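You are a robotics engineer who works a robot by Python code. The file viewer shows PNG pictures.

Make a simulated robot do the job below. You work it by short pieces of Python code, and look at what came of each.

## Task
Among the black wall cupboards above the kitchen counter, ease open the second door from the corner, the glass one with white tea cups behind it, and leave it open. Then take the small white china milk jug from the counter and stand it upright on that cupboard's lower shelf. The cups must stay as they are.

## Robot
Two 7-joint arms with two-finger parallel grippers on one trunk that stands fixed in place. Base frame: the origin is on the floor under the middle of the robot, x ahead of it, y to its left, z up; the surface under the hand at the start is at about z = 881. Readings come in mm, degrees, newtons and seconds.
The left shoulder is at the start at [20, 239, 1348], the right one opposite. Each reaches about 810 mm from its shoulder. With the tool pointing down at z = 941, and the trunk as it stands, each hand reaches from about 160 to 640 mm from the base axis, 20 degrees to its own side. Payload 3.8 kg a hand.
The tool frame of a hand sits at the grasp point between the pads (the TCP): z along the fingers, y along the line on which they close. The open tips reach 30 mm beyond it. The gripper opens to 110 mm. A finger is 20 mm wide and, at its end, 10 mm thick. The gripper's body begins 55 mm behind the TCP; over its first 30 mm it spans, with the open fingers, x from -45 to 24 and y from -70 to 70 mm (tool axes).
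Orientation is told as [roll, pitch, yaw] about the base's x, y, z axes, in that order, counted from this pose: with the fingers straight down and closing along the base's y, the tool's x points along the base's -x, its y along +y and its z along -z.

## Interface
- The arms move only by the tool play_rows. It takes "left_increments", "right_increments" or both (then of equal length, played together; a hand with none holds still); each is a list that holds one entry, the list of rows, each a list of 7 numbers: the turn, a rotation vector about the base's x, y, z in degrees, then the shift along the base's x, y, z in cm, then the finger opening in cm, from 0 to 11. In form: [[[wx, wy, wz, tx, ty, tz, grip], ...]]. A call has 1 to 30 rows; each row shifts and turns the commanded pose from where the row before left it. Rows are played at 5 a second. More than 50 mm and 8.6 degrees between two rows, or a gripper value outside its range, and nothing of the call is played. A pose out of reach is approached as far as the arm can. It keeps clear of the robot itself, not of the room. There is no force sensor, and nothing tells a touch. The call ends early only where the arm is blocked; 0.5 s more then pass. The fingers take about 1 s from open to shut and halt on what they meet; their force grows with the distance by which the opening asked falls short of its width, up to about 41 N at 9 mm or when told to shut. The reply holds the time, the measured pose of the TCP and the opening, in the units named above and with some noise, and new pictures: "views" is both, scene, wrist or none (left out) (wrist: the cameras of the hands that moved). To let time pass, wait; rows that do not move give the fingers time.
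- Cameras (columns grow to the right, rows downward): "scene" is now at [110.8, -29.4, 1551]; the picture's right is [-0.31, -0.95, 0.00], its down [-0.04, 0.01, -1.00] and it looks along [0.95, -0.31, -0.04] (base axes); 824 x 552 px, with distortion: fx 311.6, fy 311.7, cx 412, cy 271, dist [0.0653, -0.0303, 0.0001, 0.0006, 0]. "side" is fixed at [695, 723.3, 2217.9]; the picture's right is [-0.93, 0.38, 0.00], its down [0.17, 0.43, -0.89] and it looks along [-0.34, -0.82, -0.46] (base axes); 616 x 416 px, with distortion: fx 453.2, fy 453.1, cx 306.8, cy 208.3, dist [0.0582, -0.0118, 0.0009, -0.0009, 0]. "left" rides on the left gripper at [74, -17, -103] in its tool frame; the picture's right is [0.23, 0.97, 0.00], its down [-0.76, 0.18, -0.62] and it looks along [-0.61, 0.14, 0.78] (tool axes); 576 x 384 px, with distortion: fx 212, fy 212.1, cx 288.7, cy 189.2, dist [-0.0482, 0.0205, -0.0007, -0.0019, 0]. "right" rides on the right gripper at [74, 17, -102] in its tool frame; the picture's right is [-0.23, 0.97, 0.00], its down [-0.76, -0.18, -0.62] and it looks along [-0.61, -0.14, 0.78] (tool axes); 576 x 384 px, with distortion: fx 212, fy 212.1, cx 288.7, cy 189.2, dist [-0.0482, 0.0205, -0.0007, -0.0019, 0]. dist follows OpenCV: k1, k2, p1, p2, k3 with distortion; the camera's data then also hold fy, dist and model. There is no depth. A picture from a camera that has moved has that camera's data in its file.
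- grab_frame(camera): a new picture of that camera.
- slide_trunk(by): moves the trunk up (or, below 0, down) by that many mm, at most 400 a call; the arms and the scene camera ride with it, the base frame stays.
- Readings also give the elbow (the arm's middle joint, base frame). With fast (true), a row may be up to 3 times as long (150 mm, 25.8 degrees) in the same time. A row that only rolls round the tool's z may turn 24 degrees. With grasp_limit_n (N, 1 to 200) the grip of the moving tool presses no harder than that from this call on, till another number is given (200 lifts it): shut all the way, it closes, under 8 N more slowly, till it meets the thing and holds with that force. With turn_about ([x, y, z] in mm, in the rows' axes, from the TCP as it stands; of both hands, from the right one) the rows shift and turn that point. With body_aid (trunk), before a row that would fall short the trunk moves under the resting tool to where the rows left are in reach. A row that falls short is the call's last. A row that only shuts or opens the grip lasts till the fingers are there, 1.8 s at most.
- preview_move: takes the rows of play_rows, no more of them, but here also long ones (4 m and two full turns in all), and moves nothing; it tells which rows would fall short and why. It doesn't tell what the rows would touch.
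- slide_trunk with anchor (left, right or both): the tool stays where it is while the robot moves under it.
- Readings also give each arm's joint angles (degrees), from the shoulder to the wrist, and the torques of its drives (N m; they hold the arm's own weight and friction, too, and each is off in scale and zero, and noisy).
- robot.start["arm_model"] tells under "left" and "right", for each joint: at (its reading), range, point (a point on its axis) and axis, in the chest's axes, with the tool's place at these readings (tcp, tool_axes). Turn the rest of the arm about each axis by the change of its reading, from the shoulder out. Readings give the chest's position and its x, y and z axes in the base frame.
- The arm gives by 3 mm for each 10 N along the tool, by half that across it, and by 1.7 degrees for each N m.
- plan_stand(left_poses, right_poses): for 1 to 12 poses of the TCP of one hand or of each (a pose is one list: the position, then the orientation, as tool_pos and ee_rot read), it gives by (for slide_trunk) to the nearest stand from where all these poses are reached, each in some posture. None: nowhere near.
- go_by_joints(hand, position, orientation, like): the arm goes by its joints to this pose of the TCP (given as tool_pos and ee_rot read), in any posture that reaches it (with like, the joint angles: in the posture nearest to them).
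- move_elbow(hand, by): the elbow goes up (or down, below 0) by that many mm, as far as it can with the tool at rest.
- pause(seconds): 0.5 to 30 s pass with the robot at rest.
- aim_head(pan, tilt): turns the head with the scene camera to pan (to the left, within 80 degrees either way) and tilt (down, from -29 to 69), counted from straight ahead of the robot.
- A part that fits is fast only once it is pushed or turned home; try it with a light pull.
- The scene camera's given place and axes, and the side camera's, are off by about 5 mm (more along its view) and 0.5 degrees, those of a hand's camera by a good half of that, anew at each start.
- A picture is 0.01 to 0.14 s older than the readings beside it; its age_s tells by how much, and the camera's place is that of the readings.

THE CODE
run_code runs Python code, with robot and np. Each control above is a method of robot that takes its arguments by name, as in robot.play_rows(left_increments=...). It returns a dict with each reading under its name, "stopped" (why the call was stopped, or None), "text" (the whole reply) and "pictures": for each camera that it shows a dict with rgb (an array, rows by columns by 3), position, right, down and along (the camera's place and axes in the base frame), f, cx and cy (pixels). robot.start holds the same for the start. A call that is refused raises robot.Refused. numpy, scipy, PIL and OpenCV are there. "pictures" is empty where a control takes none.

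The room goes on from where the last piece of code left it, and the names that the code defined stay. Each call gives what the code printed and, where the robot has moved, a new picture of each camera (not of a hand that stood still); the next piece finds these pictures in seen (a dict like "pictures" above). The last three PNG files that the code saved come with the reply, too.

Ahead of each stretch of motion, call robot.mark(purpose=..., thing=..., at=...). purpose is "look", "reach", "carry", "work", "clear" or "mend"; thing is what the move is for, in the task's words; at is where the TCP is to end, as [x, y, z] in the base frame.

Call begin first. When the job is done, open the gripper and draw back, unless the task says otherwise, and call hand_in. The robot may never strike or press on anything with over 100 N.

Request:
begin()

```text
The code runs in /workdir/runs/start0.
time_s: 0.0
left_tool_pos: [361.1, 238.5, 1607.8]
left_ee_rot: [0.0, -0.1, 0.2]
left_opening: 109.9
left_joint angles: [166.7, 17.8, -145.4, 61.3, -24.5, 115.2, -158.7]
left_joint torques: [8.88, -1.98, 2.07, -4.28, -0.1, 0.11, 0.06]
left_elbow: [115.7, 320.4, 1645.7]
right_tool_pos: [464.8, -240.6, 1274.8]
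right_ee_rot: [0.0, 0.1, -0.1]
right_opening: 109.8
right_joint angles: [91.9, 44.0, -71.7, 95.5, -86.7, 109.4, -127.7]
right_joint torques: [10.25, 0.17, 4.18, -0.97, -0.19, -0.2, 0.24]
right_elbow: [272.8, -443.1, 1368.5]
trunk travel left (down, up): [-444.0, 126.0]
chest position: [-0.4, 0.5, 1347.8]
chest axes: [[1.0, 0.0, 0.0], [0.0, 1.0, 0.0], [0.0, 0.0, 1.0]]
head pan, tilt: [-18.1, 2.3]
at 0 s; pictures: scene, right, left, side
```

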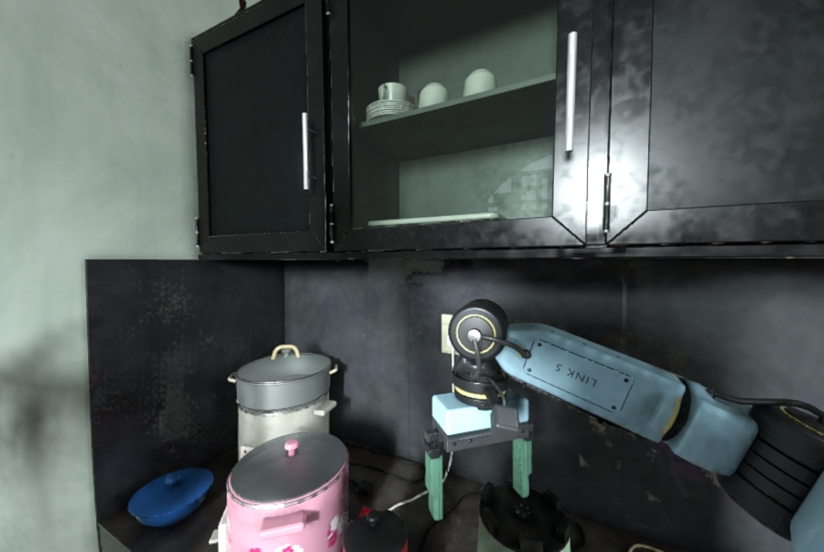

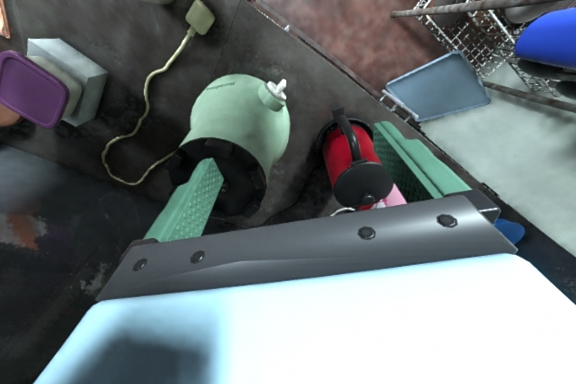

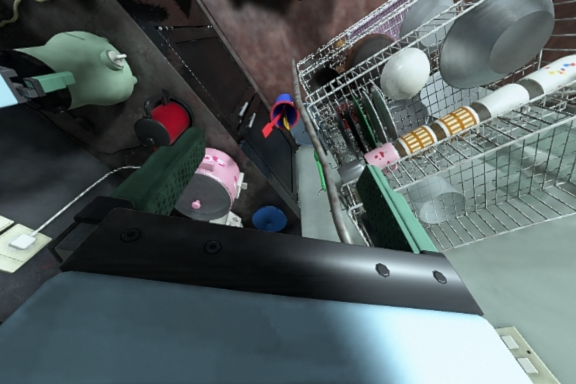

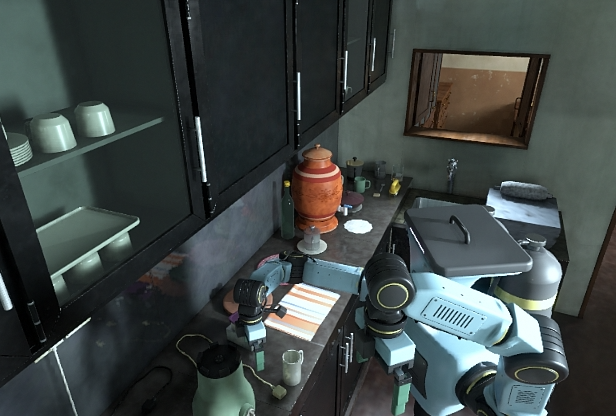

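```python
import cv2, json
from PIL import Image
print(robot.start.keys())
for k,v in robot.start.items():
    if k not in ('pictures',): print(k, v)
for c,p in robot.start['pictures'].items():
    print(c,{k:(v if k!='rgb' else v.shape) for k,v in p.items()})
P0=robot.start['pictures']
def save(p,name,scale=2,box=None,gamma=1.0):
    im=p['rgb'] if isinstance(p,dict) else p
    if box: im=im[box[1]:box[3],box[0]:box[2]]
    im=(255*(im/255.)**gamma).astype(np.uint8)
    im=cv2.resize(im,None,fx=scale,fy=scale,interpolation=cv2.INTER_CUBIC)
    Image.fromarray(im).save(name)
save(P0['scene'],'scene0.png',2,gamma=0.6)
save(P0['side'],'side0.png',2.5,gamma=0.6)
```

```text
dict_keys(['stopped', 'text', 'time_s', 'left_tool_pos', 'left_ee_rot', 'left_opening', 'left_joint angles', 'left_joint torques', 'left_elbow', 'right_tool_pos', 'right_ee_rot', 'right_opening', 'right_joint angles', 'right_joint torques', 'right_elbow', 'trunk travel left (down, up)', 'chest position', 'chest axes', 'head pan, tilt', 'pictures', 'arm_model'])
stopped None
text time_s: 0.0
left_tool_pos: [361.1, 238.5, 1607.8]
left_ee_rot: [0.0, -0.1, 0.2]
left_opening: 109.9
left_joint angles: [166.7, 17.8, -145.4, 61.3, -24.5, 115.2, -158.7]
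left_joint torques: [8.88, -1.98, 2.07, -4.28, -0.1, 0.11, 0.06]
left_elbow: [115.7, 320.4, 1645.7]
right_tool_pos: [464.8, -240.6, 1274.8]
right_ee_rot: [0.0, 0.1, -0.1]
right_opening: 109.8
right_joint angles: [91.9, 44.0, -71.7, 95.5, -86.7, 109.4, -127.7]
right_joint torques: [10.25, 0.17, 4.18, -0.97, -0.19, -0.2, 0.24]
right_elbow: [272.8, -443.1, 1368.5]
trunk travel left (down, up): [-444.0, 126.0]
chest position: [-0.4, 0.5, 1347.8]
chest axes: [[1.0, 0.0, 0.0], [0.0, 1.0, 0.0], [0.0, 0.0, 1.0]]
head pan, tilt: [-18.1, 2.3]
time_s 0.0
left_tool_pos [361.1, 238.5, 1607.8]
left_ee_rot [0.0, -0.1, 0.2]
left_opening 109.9
left_joint angles [166.7, 17.8, -145.4, 61.3, -24.5, 115.2, -158.7]
left_joint torques [8.88, -1.98, 2.07, -4.28, -0.1, 0.11, 0.06]
left_elbow [115.7, 320.4, 1645.7]
right_tool_pos [464.8, -240.6, 1274.8]
right_ee_rot [0.0, 0.1, -0.1]
right_opening 109.8
right_joint angles [91.9, 44.0, -71.7, 95.5, -86.7, 109.4, -127.7]
right_joint torques [10.25, 0.17, 4.18, -0.97, -0.19, -0.2, 0.24]
right_elbow [272.8, -443.1, 1368.5]
trunk travel left (down, up) [-444.0, 126.0]
chest position [-0.4, 0.5, 1347.8]
chest axes [[1.0, 0.0, 0.0], [0.0, 1.0, 0.0], [0.0, 0.0, 1.0]]
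head pan, tilt [-18.1, 2.3]
arm_model {'left': {'at': [166.65, 17.77, -145.37, 61.29, -24.51, 115.16, -158.68], 'range': [[-66.0, 170.0], [-23.0, 147.0], [-147.0, 147.0], [2.0, 144.0], [-164.0, 164.0], [-115.0, 115.0], [-172.0, 172.0]], 'point': [[20.0, 169.8, 0.0], [20.0, 238.8, 0.0], [41.3, 268.3, 89.6], [115.8, 321.2, 298.1], [189.8, 305.6, 363.0], [360.4, 239.2, 449.3], [360.4, 239.2, 394.3]], 'axis': [[0.0, -1.0, 0.0], [-0.973, 0.0, 0.2309], [-0.2199, -0.3053, -0.9265], [0.4949, 0.7836, -0.3756], [-0.843, 0.3279, -0.4264], [0.3627, 0.9319, -0.0004], [-0.0011, 0.0009, 1.0]], 'slides': [False, False, False, False, False, False, False], 'tcp': [360.6, 239.1, 259.3], 'tool_axes': [[-1.0, -0.0009, -0.0011], [-0.0009, 1.0, -0.0009], [0.0011, -0.0009, -1.0]]}, 'right': {'at': [91.85, 43.98, -71.68, 95.45, -86.66, 109.36, -127.69], 'range': [[-66.0, 170.0], [-23.0, 147.0], [-147.0, 147.0], [2.0, 144.0], [-164.0, 164.0], [-115.0, 115.0], [-172.0, 172.0]], 'point': [[20.0, -169.8, 0.0], [20.0, -238.8, 0.0], [89.6, -306.0, 2.2], [271.1, -442.5, 17.4], [349.1, -390.0, 50.6], [465.9, -239.0, 117.8], [465.9, -239.0, 62.8]], 'axis': [[0.0, -1.0, 0.0], [0.0323, 0.0, -0.9995], [0.7192, -0.6944, 0.0232], [-0.2488, -0.2262, 0.9418], [0.5775, 0.746, 0.3317], [-0.7908, 0.6121, 0.0], [0.0001, 0.0002, -1.0]], 'slides': [False, False, False, False, False, False, False], 'tcp': [465.9, -239.0, -72.2], 'tool_axes': [[-1.0, 0.0009, -0.0001], [0.0009, 1.0, 0.0002], [0.0001, 0.0002, -1.0]]}}
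scene {'position': array([ 110.8,  -29.4, 1551. ]), 'right': array([-0.3112, -0.9503,  0.    ]), 'down': array([-0.0374,  0.0123, -0.9992]), 'along': array([ 0.9496, -0.311 , -0.0394]), 'f': 311.6, 'cx': 412.0, 'cy': 271.0, 'fy': 311.7, 'dist': array([ 0.0653, -0.0303,  0.0001,  0.0006,  0.    ]), 'model': 'radial', 'age_s': 0.023, 'rgb': (552, 824, 3)}
right {'position': array([ 394. , -222.5, 1377.5]), 'right': array([0.228 , 0.9736, 0.    ]), 'down': array([ 0.7614, -0.1783,  0.6233]), 'along': array([ 0.607 , -0.1421, -0.7819]), 'f': 212.0, 'cx': 288.7, 'cy': 189.2, 'fy': 212.1, 'dist': array([-0.0482,  0.0205, -0.0007, -0.0019,  0.    ]), 'model': 'radial', 'age_s': 0.041, 'rgb': (384, 576, 3)}
left {'position': array([ 286.8,  222.3, 1708.9]), 'right': array([-2.294e-01,  9.733e-01, -6.000e-04]), 'down': array([0.761 , 0.1797, 0.6233]), 'along': array([ 0.6068,  0.1426, -0.782 ]), 'f': 212.0, 'cx': 288.7, 'cy': 189.2, 'fy': 212.1, 'dist': array([-0.0482,  0.0205, -0.0007, -0.0019,  0.    ]), 'model': 'radial', 'age_s': 0.023, 'rgb': (384, 576, 3)}
side {'position': array([ 695. ,  723.3, 2217.9]), 'right': array([-0.9254,  0.3789,  0.    ]), 'down': array([ 0.1742,  0.4253, -0.8881]), 'along': array([-0.3366, -0.8219, -0.4596]), 'f': 453.2, 'cx': 306.8, 'cy': 208.3, 'fy': 453.1, 'dist': array([ 0.0582, -0.0118,  0.0009, -0.0009,  0.    ]), 'model': 'radial', 'age_s': 0.034, 'rgb': (416, 616, 3)}
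at 0 s; pictures: scene0.png, side0.png
```

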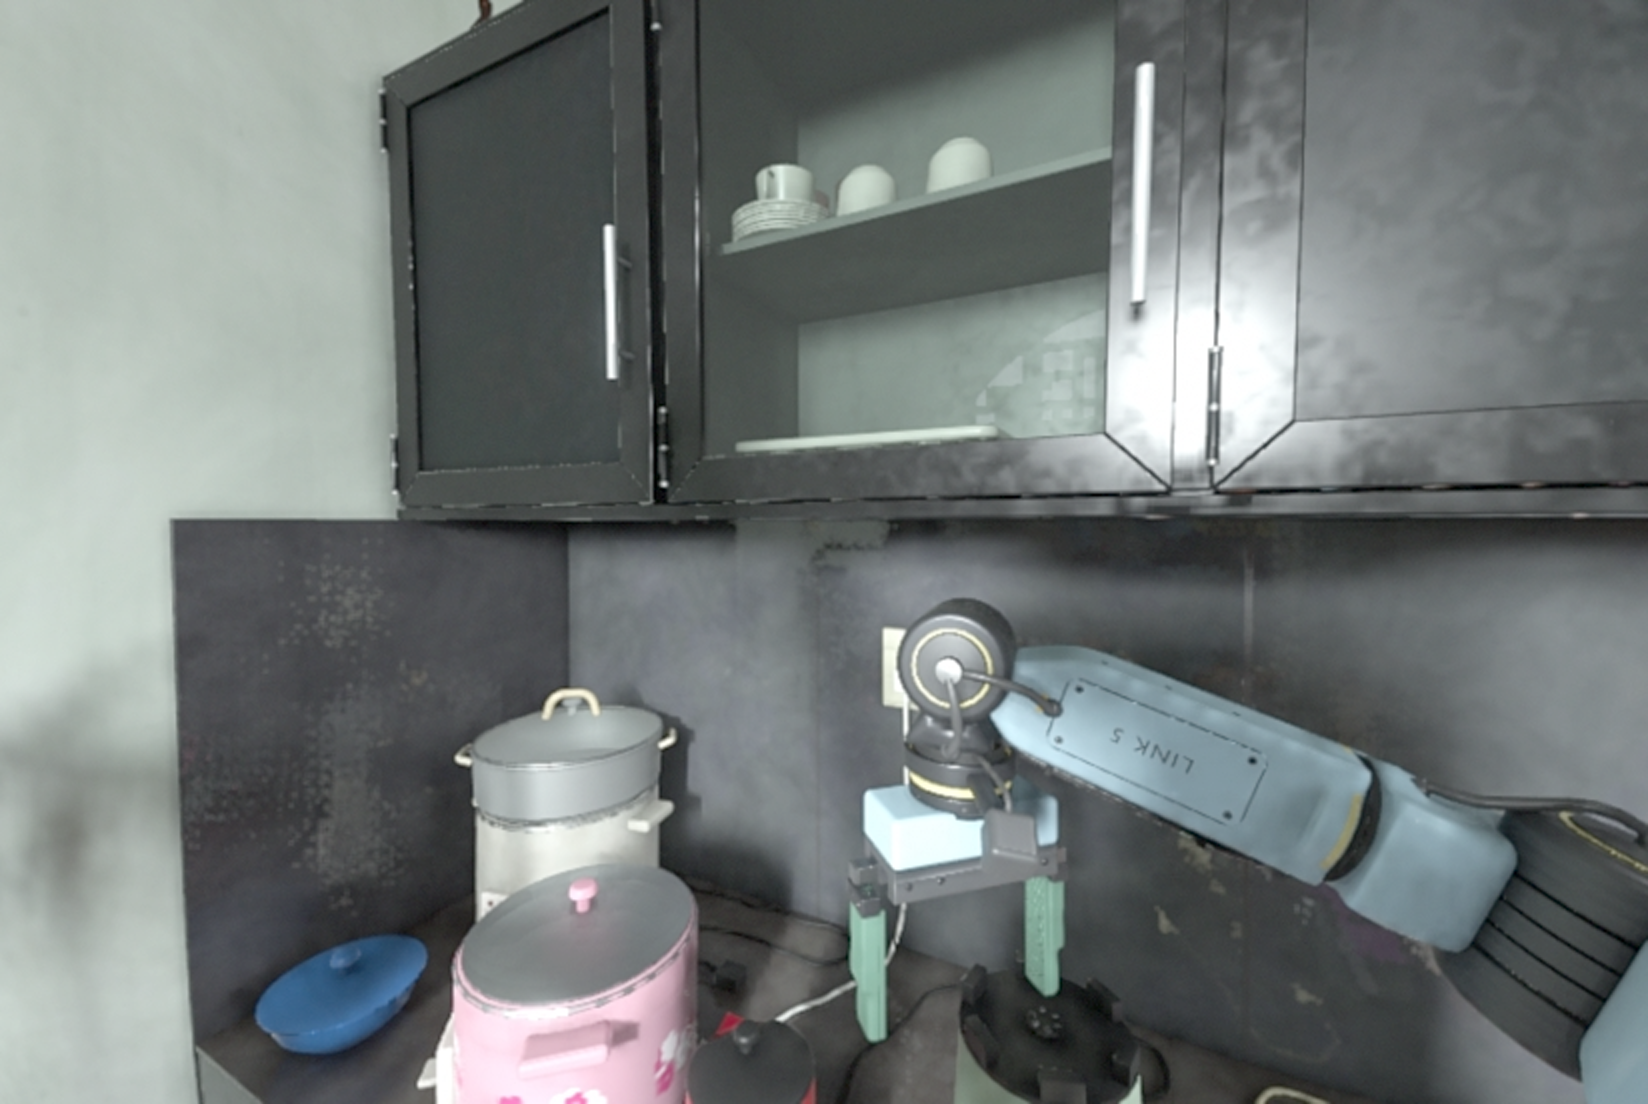

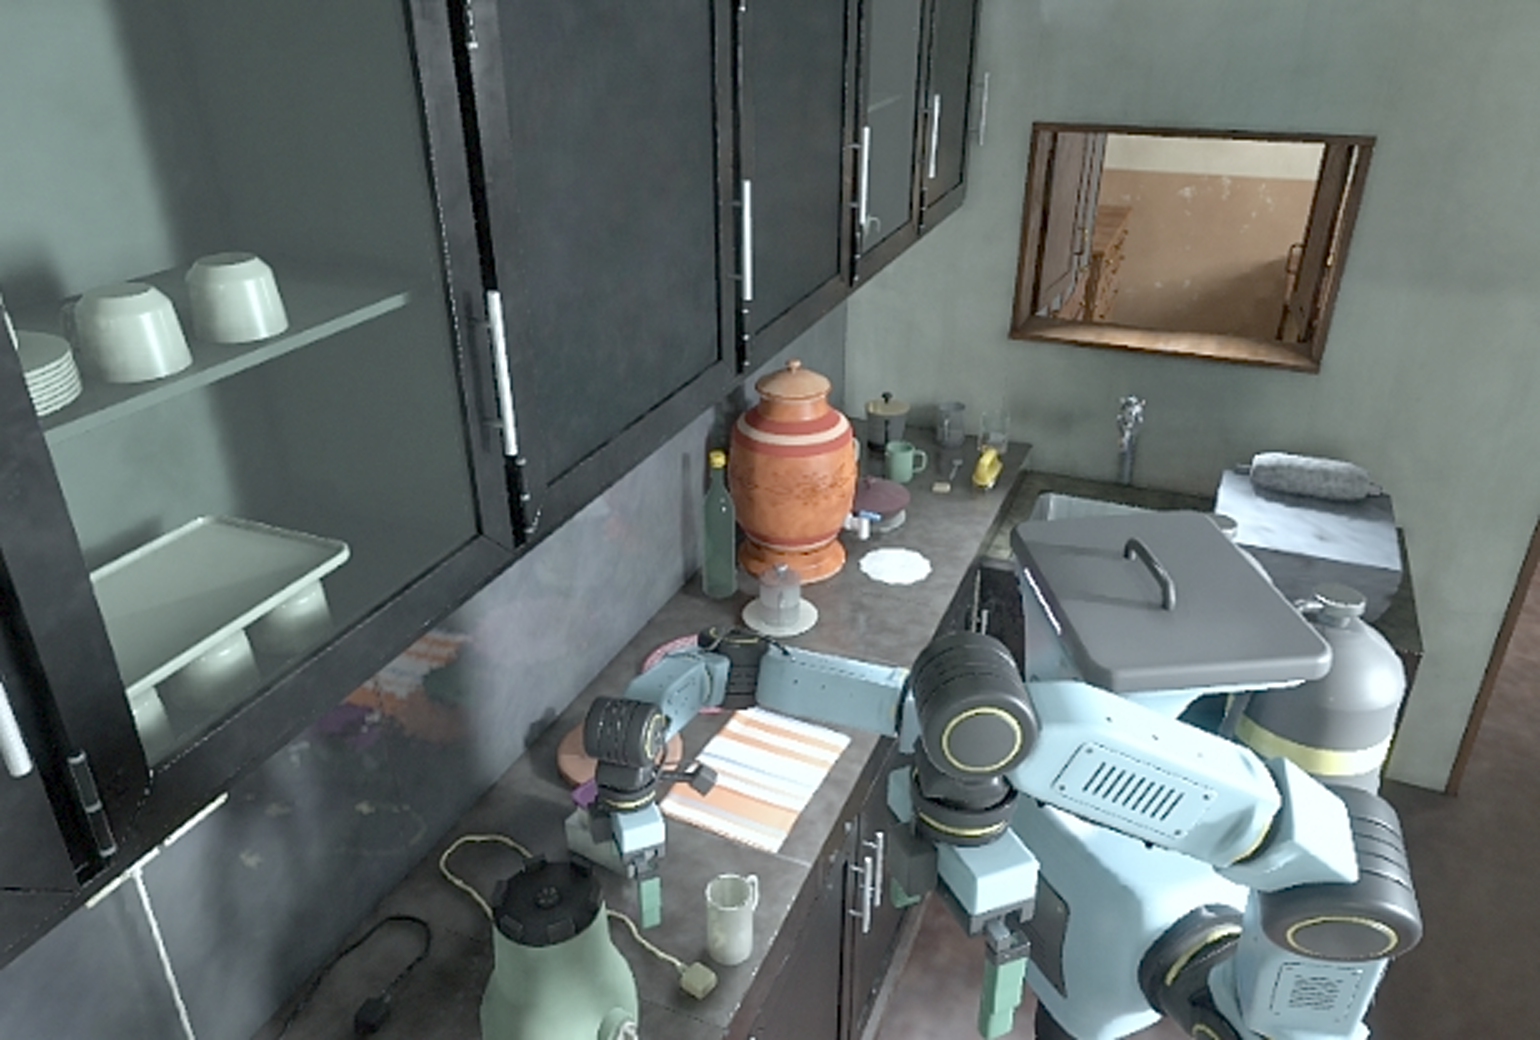

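```python
from scipy.spatial.transform import Rotation as Rot
np.set_printoptions(precision=1,suppress=True)
def KD(p):
    return np.array([[p['f'],0,p['cx']],[0,p['fy'],p['cy']],[0,0,1.]]), np.array(p['dist'],float)
def Rc(p): return np.array([p['right'],p['down'],p['along']]).T
def ray(p,u,v):
    K,D=KD(p)
    x=cv2.undistortPointsIter(np.array([[[u,v]]],float),K,D,None,None,(cv2.TERM_CRITERIA_COUNT|cv2.TERM_CRITERIA_EPS,100,1e-9))[0,0]
    d=Rc(p)@np.array([x[0],x[1],1.]); return np.array(p['position'],float), d/np.linalg.norm(d)
def proj(p,X):
    K,D=KD(p); X=np.atleast_2d(np.array(X,float))
    Xc=(X-p['position'])@Rc(p)
    return cv2.projectPoints(Xc,np.zeros(3),np.zeros(3),K,D)[0][:,0,:]
def tri(*obs):
    A=np.zeros((3,3));b=np.zeros(3);rs=[]
    for p,u,v in obs:
        o,d=ray(p,u,v);M=np.eye(3)-np.outer(d,d);A+=M;b+=M@o;rs.append((o,M))
    X=np.linalg.solve(A,b)
    return X,[round(float(np.linalg.norm(M@(X-o))),1) for o,M in rs]
def onz(p,u,v,z):
    o,d=ray(p,u,v);return o+d*(z-o[2])/d[2]
def onplane(p,u,v,n,c):
    o,d=ray(p,u,v);return o+d*(c-n@o)/(n@d)
def crop(p,name,box,scale=6,gamma=0.6,step=10,pts=None):
    im=p['rgb'][box[1]:box[3],box[0]:box[2]]
    im=(255*(im/255.)**gamma).astype(np.uint8)
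    im=cv2.resize(im,None,fx=scale,fy=scale,interpolation=cv2.INTER_CUBIC)
    im=np.ascontiguousarray(im)
    for u in range((box[0]//step+1)*step,box[2],step):
        x=int((u-box[0]+.5)*scale); cv2.line(im,(x,0),(x,8),(255,255,0),1); cv2.putText(im,str(u),(x-12,20),0,0.4,(255,255,0),1)
    for v in range((box[1]//step+1)*step,box[3],step):
        y=int((v-box[1]+.5)*scale); cv2.line(im,(0,y),(8,y),(255,255,0),1); cv2.putText(im,str(v),(10,y+4),0,0.4,(255,255,0),1)
    if pts is not None:
        for u,v in pts:
            cv2.circle(im,(int((u-box[0]+.5)*scale),int((v-box[1]+.5)*scale)),3,(255,0,0),-1)
    Image.fromarray(im).save(name)
S,D_=P0['scene'],P0['side']
print('handle top',tri((S,572.3,31.3),(D_,196.8,116.8)))
print('handle bot',tri((S,568.3,150.5),(D_,204.3,181.5)))
print('hinge top',tri((S,331,204),(D_,31,302.5)))
print('hinge bot',tri((S,331.7,243),(D_,43.5,341.5)))
print('glass corner BR',tri((S,552.5,216),(D_,191.6,214)))
print('glass corner BL',tri((S,351.5,228.5),(D_,60,307)))
print('door corner BR',tri((S,585,245),(D_,205,220)))
print('h1 bot',tri((S,305.5,189),(D_,8,309)))
print('hinge3 top',tri((S,607.5,174),(D_,208,184)))
print('hinge3 bot',tri((S,606,232),(D_,212,213)))
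crop(S,'a.png',(520,10,640,270),5)
crop(D_,'b.png',(150,90,250,240),8)
crop(D_,'c.png',(0,180,200,370),6)
```

```text
handle top (array([ 522.1, -422.8, 1898.1]), [3.9, 3.9])
handle bot (array([ 522.9, -424.2, 1719.8]), [3.4, 3.4])
hinge top (array([ 903.3,  -81. , 1683.2]), [0.7, 0.7])
hinge bot (array([ 904.9,  -81.8, 1589.3]), [0.1, 0.1])
glass corner BR (array([ 566.2, -436.5, 1623. ]), [3.3, 3.3])
glass corner BL (array([ 872.8, -127. , 1624.7]), [1.6, 1.6])
door corner BR (array([ 528.3, -472.3, 1573.8]), [0.2, 0.2])
h1 bot (array([ 921.5,  -23.5, 1718.6]), [0.6, 0.6])
hinge3 top (array([ 504.7, -485.1, 1683.3]), [2.8, 2.8])
hinge3 bot (array([ 502.6, -483.1, 1590.6]), [3.5, 3.5])
at 0 s; pictures: a.png, b.png, c.png
```

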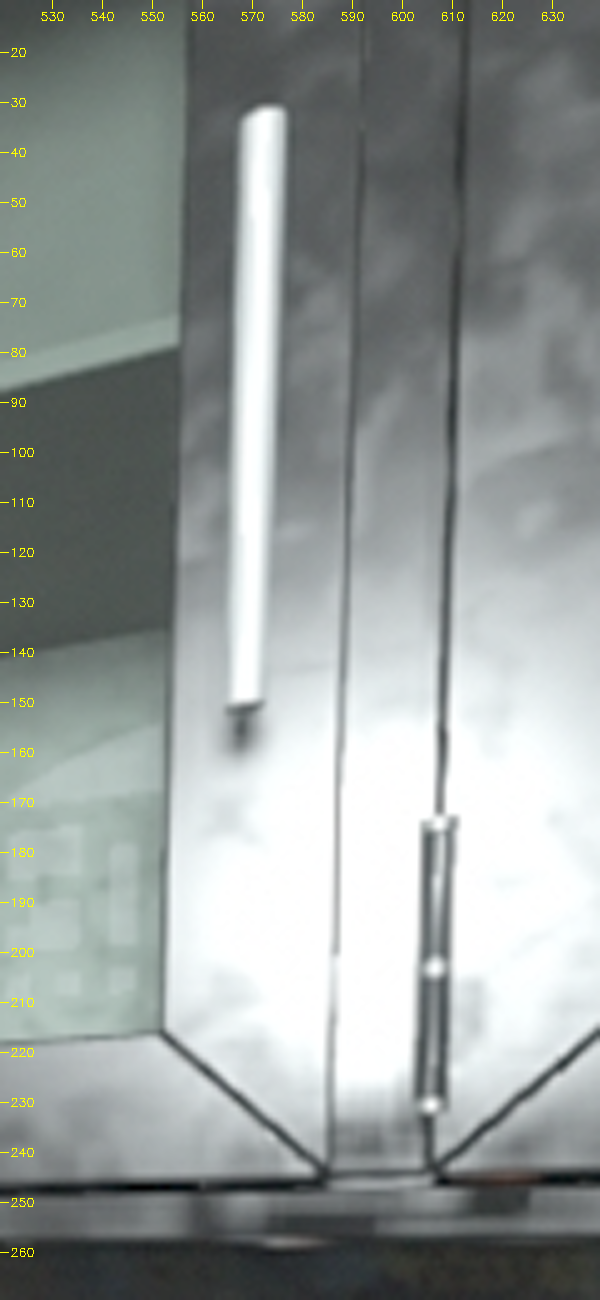

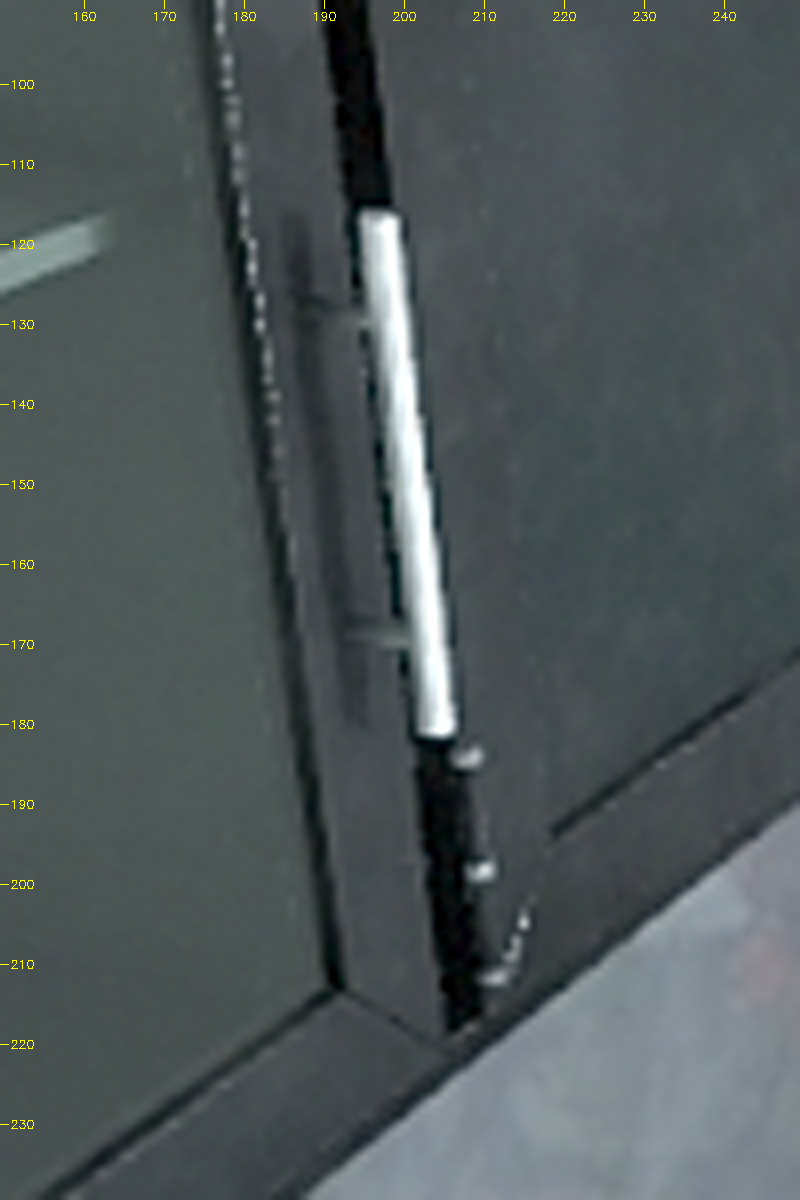

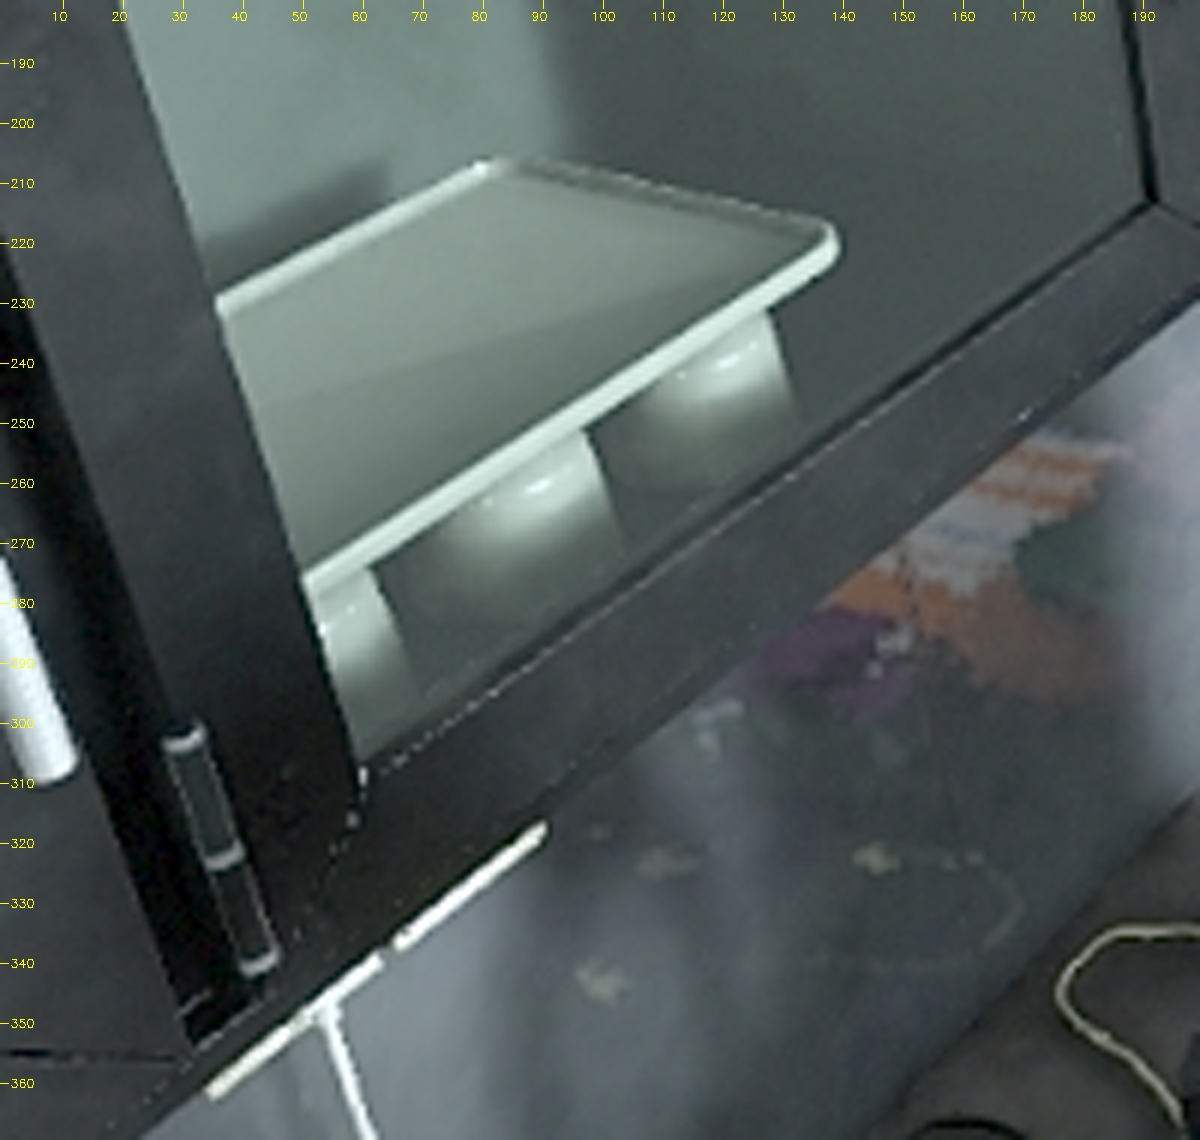

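```python
print(onz(D_,292,380,881))
crop(D_,'a.png',(240,310,340,410),9)
robot.mark(purpose='look',thing='small white china milk jug',at=[464.8,-240.6,1274.8])
r=robot.aim_head(pan=-52,tilt=42)
print(r['text'])
S1=r['pictures']['scene']
save(S1,'s1.png',2,gamma=0.7)
```

```text
[ 288.2 -413.5  881. ]
time_s: 1.5
left_tool_pos: [361.1, 238.5, 1607.8]
left_ee_rot: [-0.1, -0.1, 0.2]
left_opening: 109.9
left_joint angles: [166.7, 17.8, -145.4, 61.3, -24.5, 115.2, -158.7]
left_joint torques: [8.67, -1.85, 2.03, -4.52, -0.1, 0.13, 0.05]
left_elbow: [115.7, 320.4, 1645.7]
right_tool_pos: [464.8, -240.6, 1274.8]
right_ee_rot: [0.0, 0.1, -0.1]
right_opening: 109.8
right_joint angles: [91.9, 44.0, -71.7, 95.5, -86.7, 109.4, -127.7]
right_joint torques: [10.22, 0.02, 4.28, -0.9, -0.15, -0.2, 0.23]
right_elbow: [272.8, -443.1, 1368.5]
trunk travel left (down, up): [-444.0, 126.0]
chest position: [-0.4, 0.5, 1347.8]
chest axes: [[1.0, 0.0, 0.0], [0.0, 1.0, 0.0], [0.0, 0.0, 1.0]]
head pan, tilt: [-52.1, 42.0]
at 1 s; pictures: scene, side, a.png, s1.png
```

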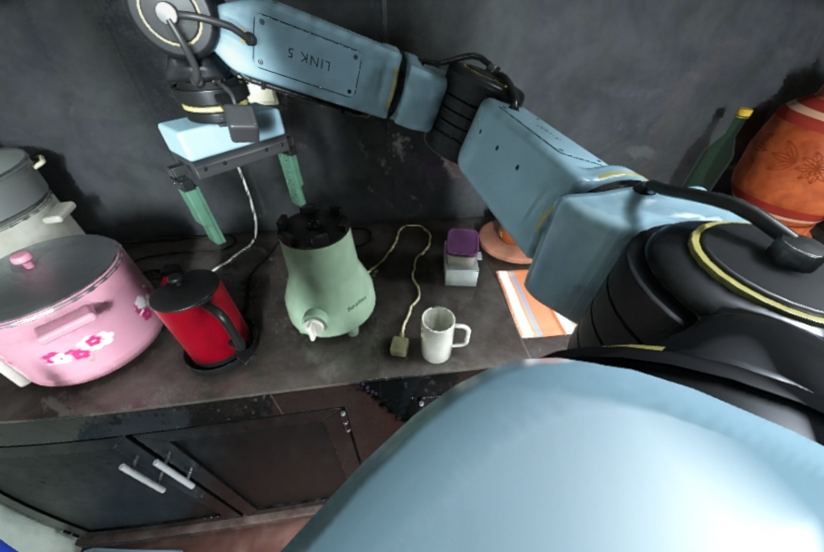

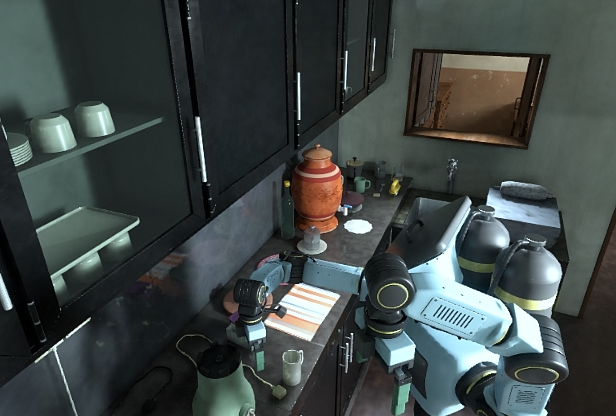

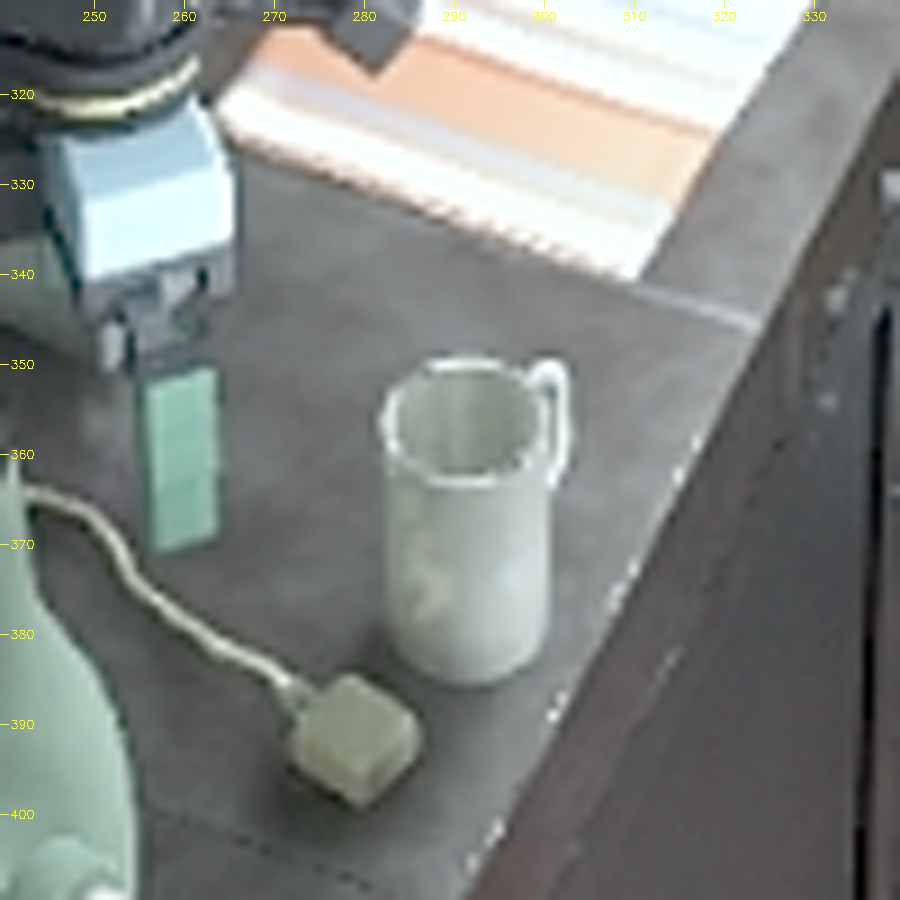

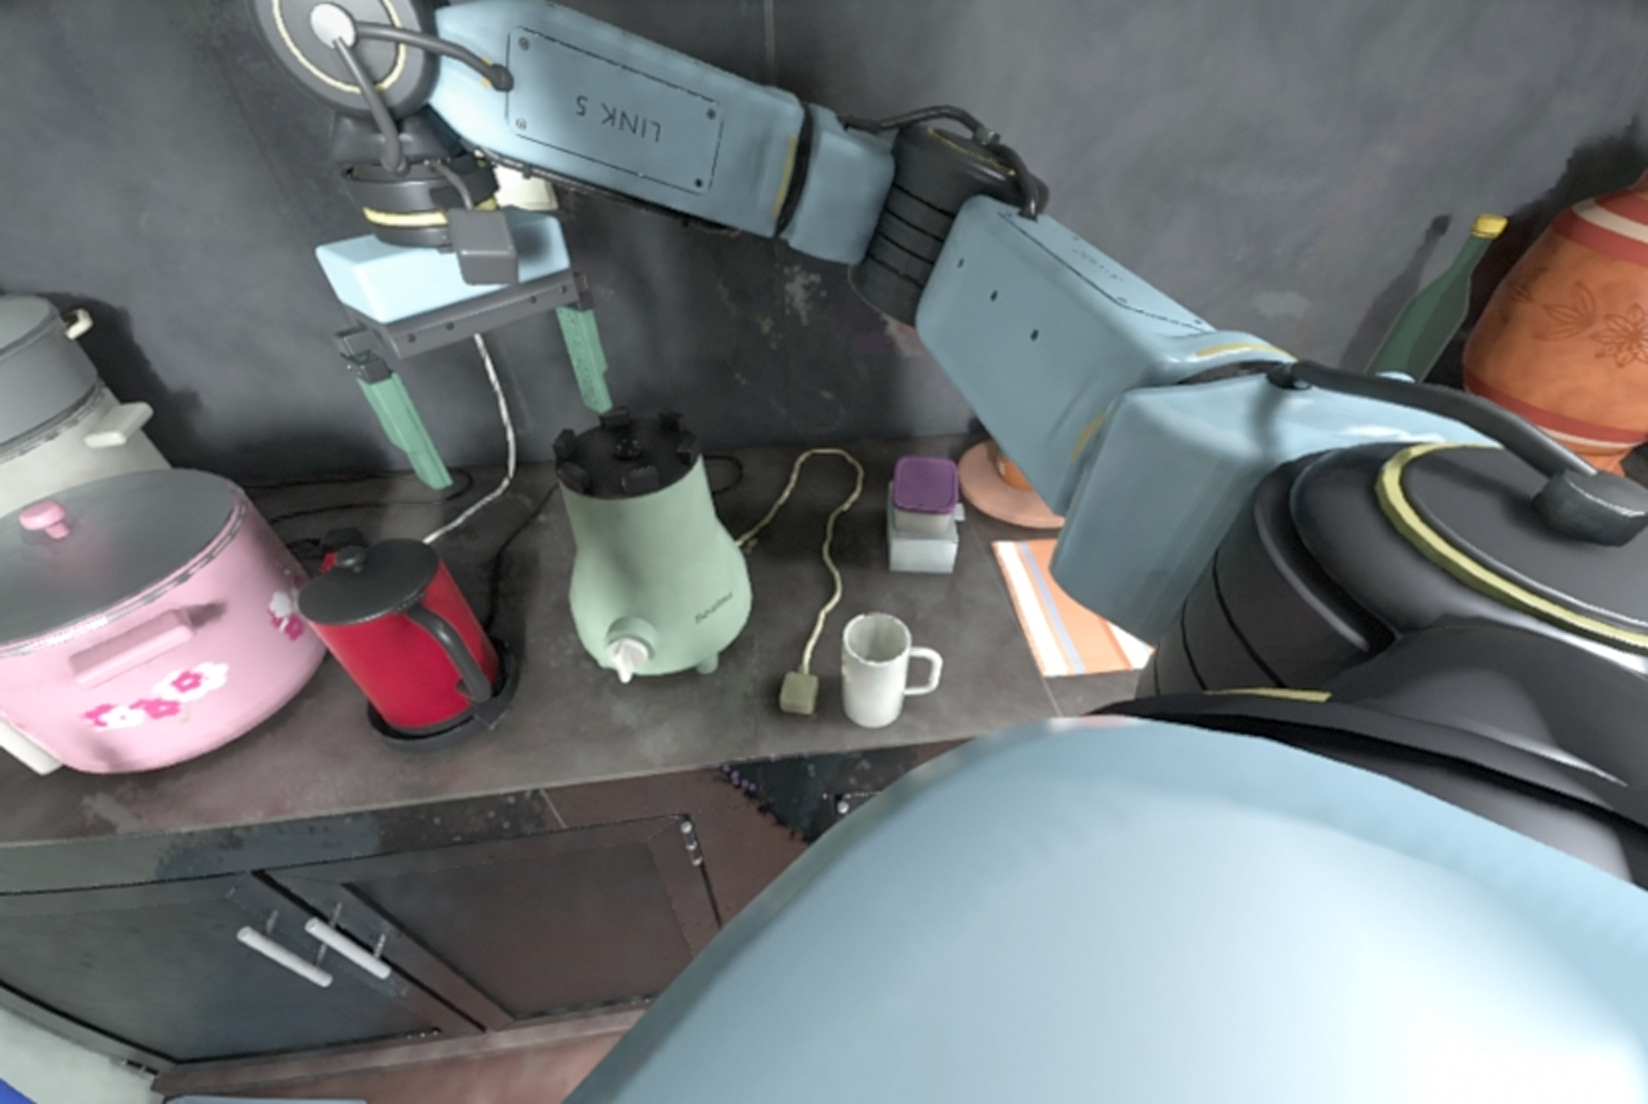

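```python
crop(S1,'a.png',(400,295,480,375),12,gamma=0.9)
print('rim c',tri((S1,438,319),(D_,291.3,356.4)))
print('handle outer top',tri((S1,468,327),(D_,301.5,350.5)))
crop(S,'b.png',(340,50,570,250),6)
crop(D_,'c.png',(0,70,200,200),6)
```

```text
rim c (array([ 284.5, -425.7,  983.5]), [0.8, 0.8])
handle outer top (array([ 231.8, -460.5,  961.7]), [0.6, 0.6])
at 1 s; pictures: a.png, b.png, c.png
```

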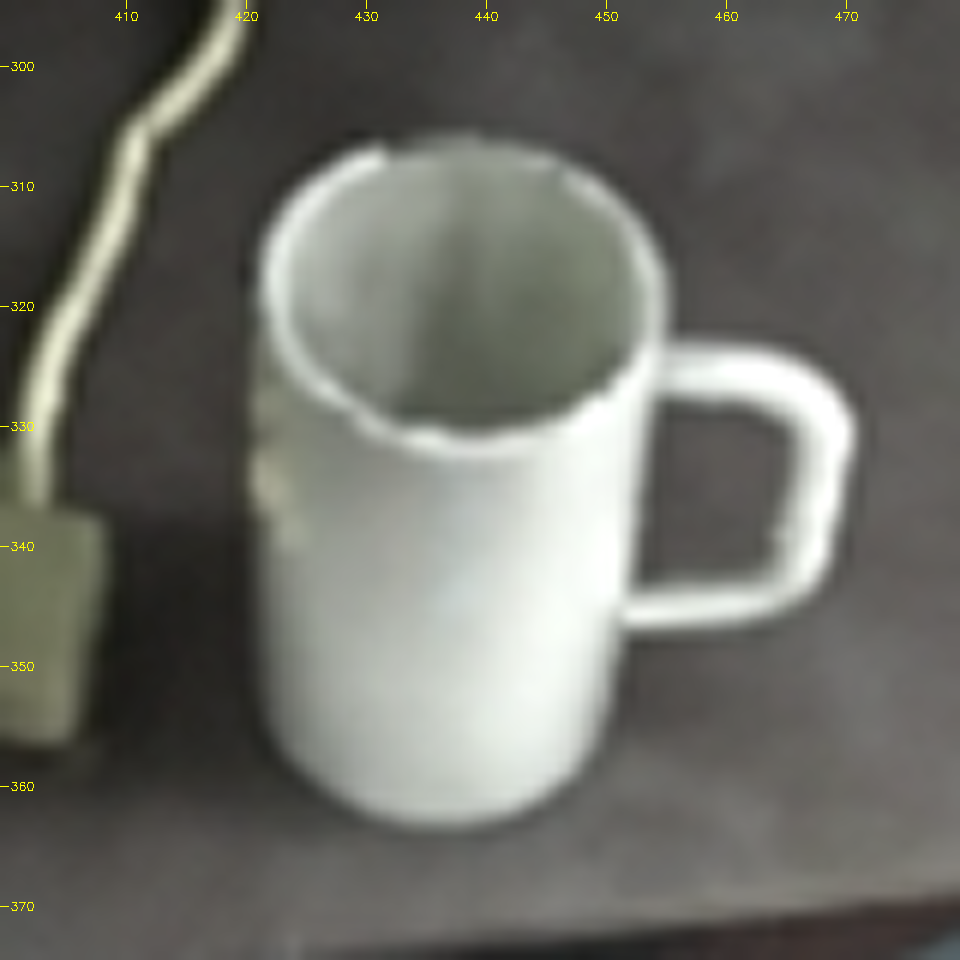

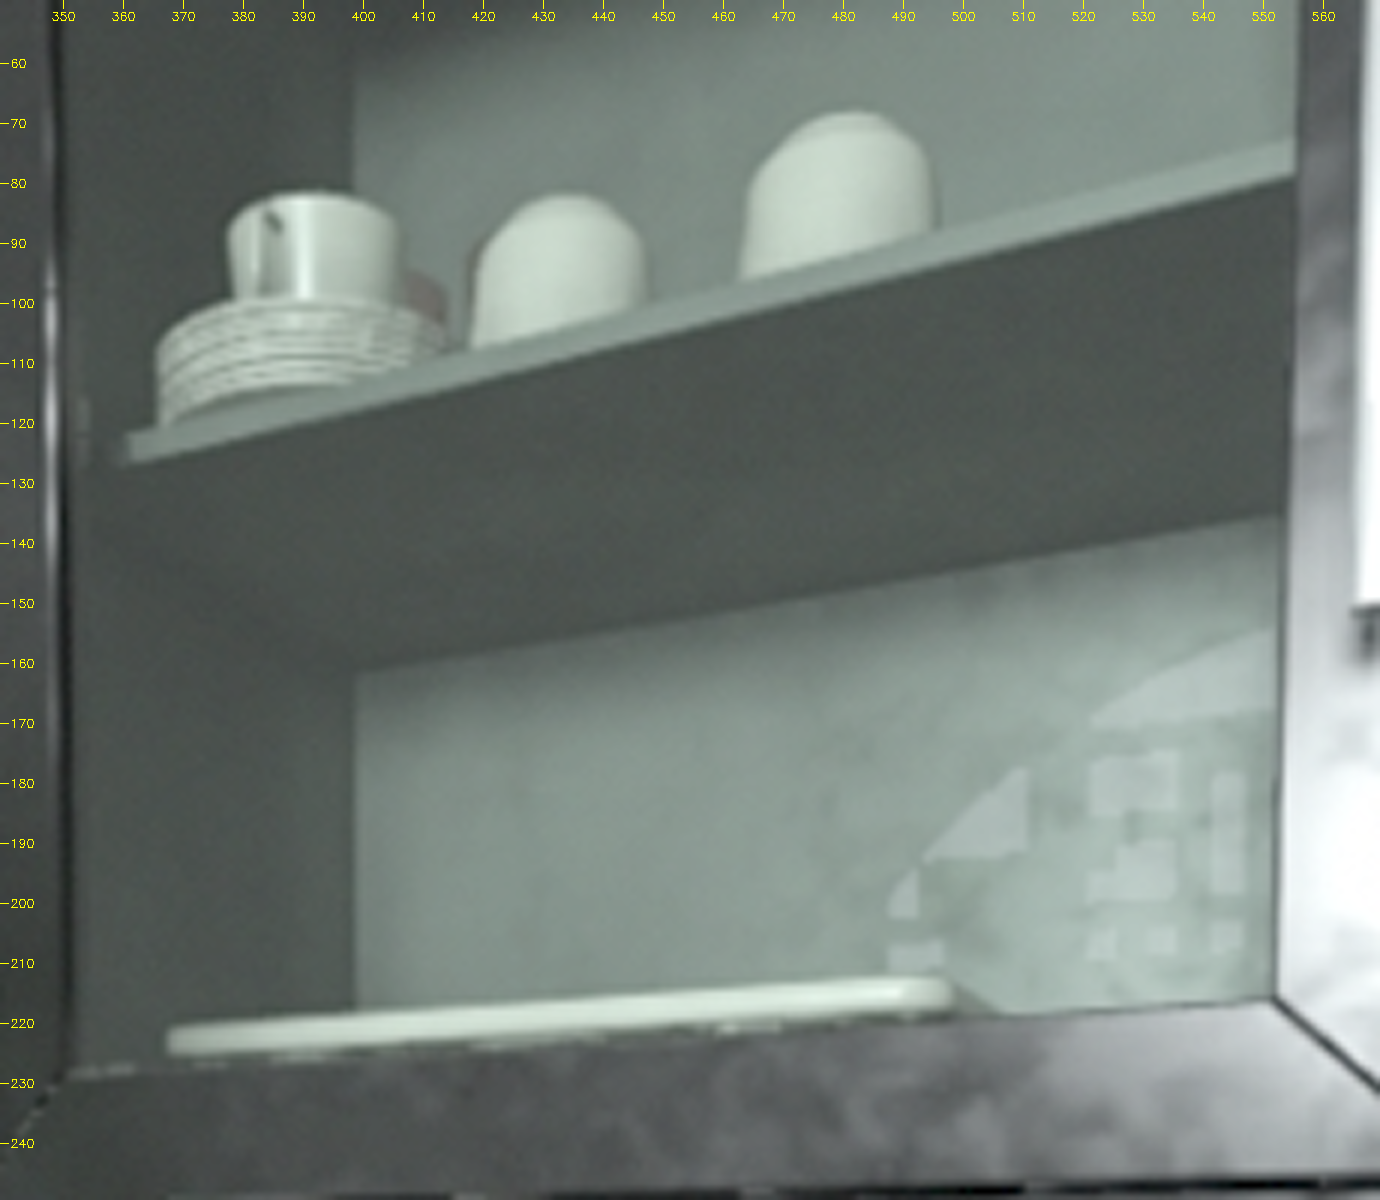

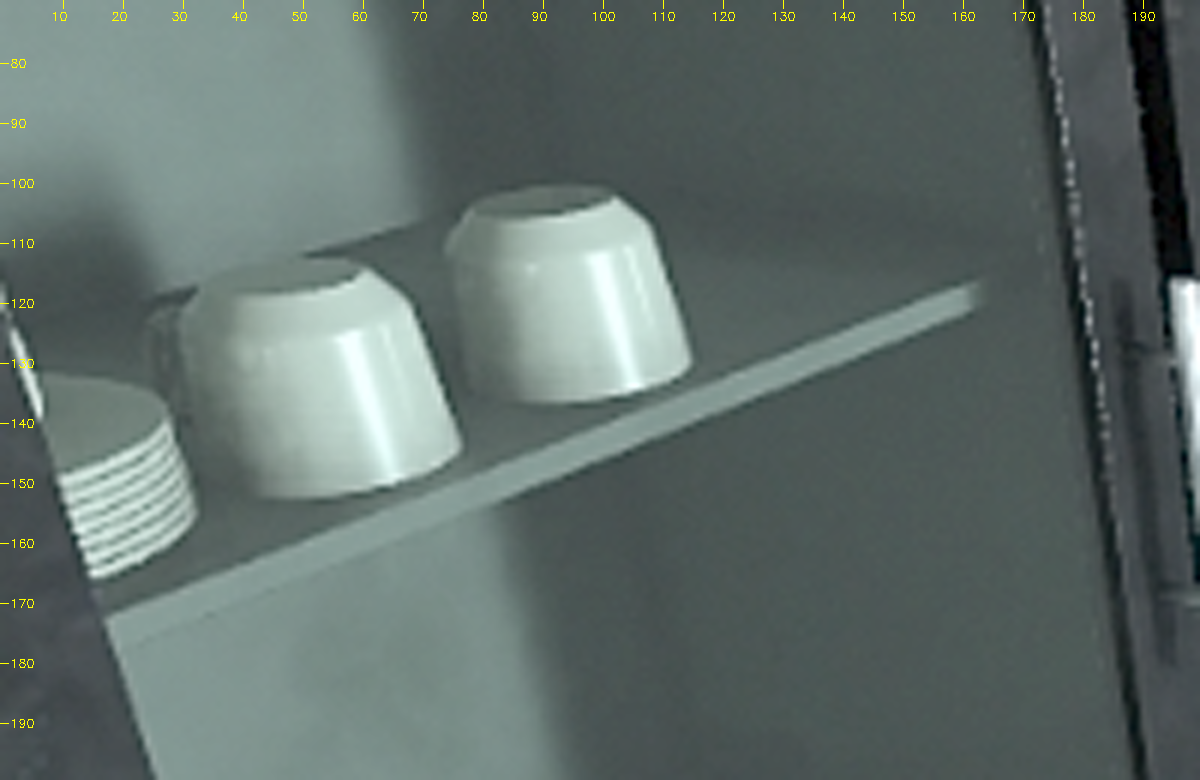

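```python
H=np.array([904.,-81.4,0]); ea=np.array([-1,-1,0])/2**.5; eb=np.array([1,-1,0])/2**.5; ez=np.array([0,0,1.])
def abz(X): X=np.array(X,float)-H; return np.array([X@ea,X@eb,X[2]])
def W(a,b,z): return H+a*ea+b*eb+z*ez
def t(name,*o):
    X,e=tri(*o);print(name,X,abz(X),e);return X
t('tray FR',(S,496,215),(D_,137.5,220.5))
t('cup up1',(S,481.5,70.5),(D_,90.5,103))
t('cup up2',(S,434,84),(D_,45.5,115))
t('handle top',(S,572.3,31.3),(D_,196.8,116.5))
t('handle bot',(S,568.5,150.5),(D_,204,181))
t('hinge3 top',(S,607.5,174),(D_,208,184))
t('hinge3 mid',(S,606.7,203),(D_,209.7,198.5))
t('hinge3 bot',(S,606,230.5),(D_,211.5,211.5))
t('glass corner BR',(S,552.3,216),(D_,192.3,213.5))
t('glass corner BL',(S,351.5,229),(D_,60,308))
t('door BR',(S,585,245),(D_,205,220.5))
t('rim',(S1,438.3,319),(D_,291.3,356.4))
# tray plane
for uv in [(137.5,220.5),(82,207),(50,277)]: print('tray',abz(onz(D_,*uv,1648)))
print('tray left',abz(onz(S,368,223,1648)))
# shelf front edge
for b in (20,30,40,50):
    n=eb;c=n@H+b
    print(b,abz(onplane(S,361,122,n,c)),abz(onplane(S,555,72.5,n,c)),abz(onplane(D_,17,172,n,c)),abz(onplane(D_,162,116.5,n,c)))
for z in (1870,1880):print('back',abz(onz(S,399,161.5,z)),abz(onz(S,552,135,z)))
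# jug
for uv in [(421.2,318),(455,320),(438,306),(438.5,332.5)]: print(onz(S1,*uv,983.5))
for uv in [(436.5,363.5),(421.5,353),(450.5,353)]: print(onz(S1,*uv,884))
print('counter edge',abz(onz(S1,300,392,881)),abz(onz(S1,470,370,881)),abz(onz(D_,318,358,881)))
print('jug',abz([284.5,-425.7,881]))
print('blender top',tri((S1,314,224),(D_,219,358)))
print('plug',onz(S1,399.5,346,900))
print('box',tri((S1,462,241),(P0['right'],30,90)))
```

```text
tray FR [ 706.5 -414.5 1643. ] [ 375.2   95.9 1643. ] [3.2, 3.2]
cup up1 [ 750.9 -397.9 1960.8] [ 332.   115.5 1960.8] [5.7, 5.7]
cup up2 [ 832.2 -318.4 1962.1] [ 218.4  116.8 1962.1] [5.0, 5.0]
handle top [ 522.2 -423.1 1898.5] [ 511.6  -28.3 1898.5] [3.6, 3.6]
handle bot [ 523.6 -425.5 1720.5] [ 512.3  -25.7 1720.5] [3.0, 3.0]
hinge3 top [ 504.7 -485.1 1683.3] [ 567.8    3.1 1683.3] [2.8, 2.8]
hinge3 mid [ 504.4 -485.  1637.3] [ 568.     2.9 1637.3] [3.1, 3.1]
hinge3 bot [ 503.7 -485.1 1593.9] [ 568.5    2.4 1593.9] [2.6, 2.6]
glass corner BR [ 564.7 -435.5 1623.6] [ 490.3   10.5 1623.6] [2.3, 2.3]
glass corner BL [ 873.1 -126.8 1623.1] [  53.9   10.2 1623.1] [1.1, 1.1]
door BR [ 528.2 -471.6 1573.3] [ 541.6   10.2 1573.3] [0.5, 0.5]
rim [ 284.2 -426.4  982.8] [ 682.2 -194.3  982.8] [0.7, 0.7]
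tray [ 362.9   85.2 1648. ]
tray [ 366.5  274.3 1648. ]
tray [ 100.6   82.2 1648. ]
tray left [  31.   110.7 1648. ]
20 [  77.3   20.  1870.3] [ 488.3   20.  1872.1] [  60.9   20.  1910.4] [ 437.4   20.  1909.3]
30 [  70.    30.  1875.5] [ 487.7   30.  1877.3] [  67.4   30.  1906.2] [ 449.1   30.  1905.2]
40 [  62.8   40.  1880.6] [ 487.1   40.  1882.5] [  74.    40.  1902.1] [ 460.7   40.  1901. ]
50 [  55.6   50.  1885.8] [ 486.5   50.  1887.7] [  80.5   50.  1897.9] [ 472.4   50.  1896.8]
back [  13.4  315.8 1870. ] [ 469.2  311.6 1870. ]
back [  -2.6  344.4 1880. ] [ 467.5  340.1 1880. ]
[ 312.8 -405.6  983.5]
[ 255.3 -444.   983.5]
[ 304.1 -454.   983.5]
[ 264.2 -397.3  983.5]
[ 259.4 -392.2  884. ]
[ 300.4 -393.2  884. ]
[ 249.6 -432.9  884. ]
counter edge [ 392.7 -261.9  881. ] [ 744.1 -257.8  881. ] [ 806.5 -250.1  881. ]
jug [ 681.5 -194.6  881. ]
blender top (array([ 548.4, -361.9, 1139.7]), [0.2, 0.2])
plug [ 343.3 -368.9  900. ]
box (array([ 381. , -678.1,  989.1]), [0.5, 0.5])
at 1 s; pictures: none, as the robot has not moved
```

```python
robot.mark(purpose='look',thing='room for the swing of the glass door',at=[361.1,238.5,1607.8])
r=robot.aim_head(pan=32,tilt=18)
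S2=r['pictures']['scene']
save(S2,'s2.png',2,gamma=0.8)
save(P0['left'],'l0.png',2.5,gamma=0.8)
print(S2['position'])
```

```text
[ 103.1   51.1 1524.6]
at 3 s; pictures: scene, side, s2.png, l0.png
```

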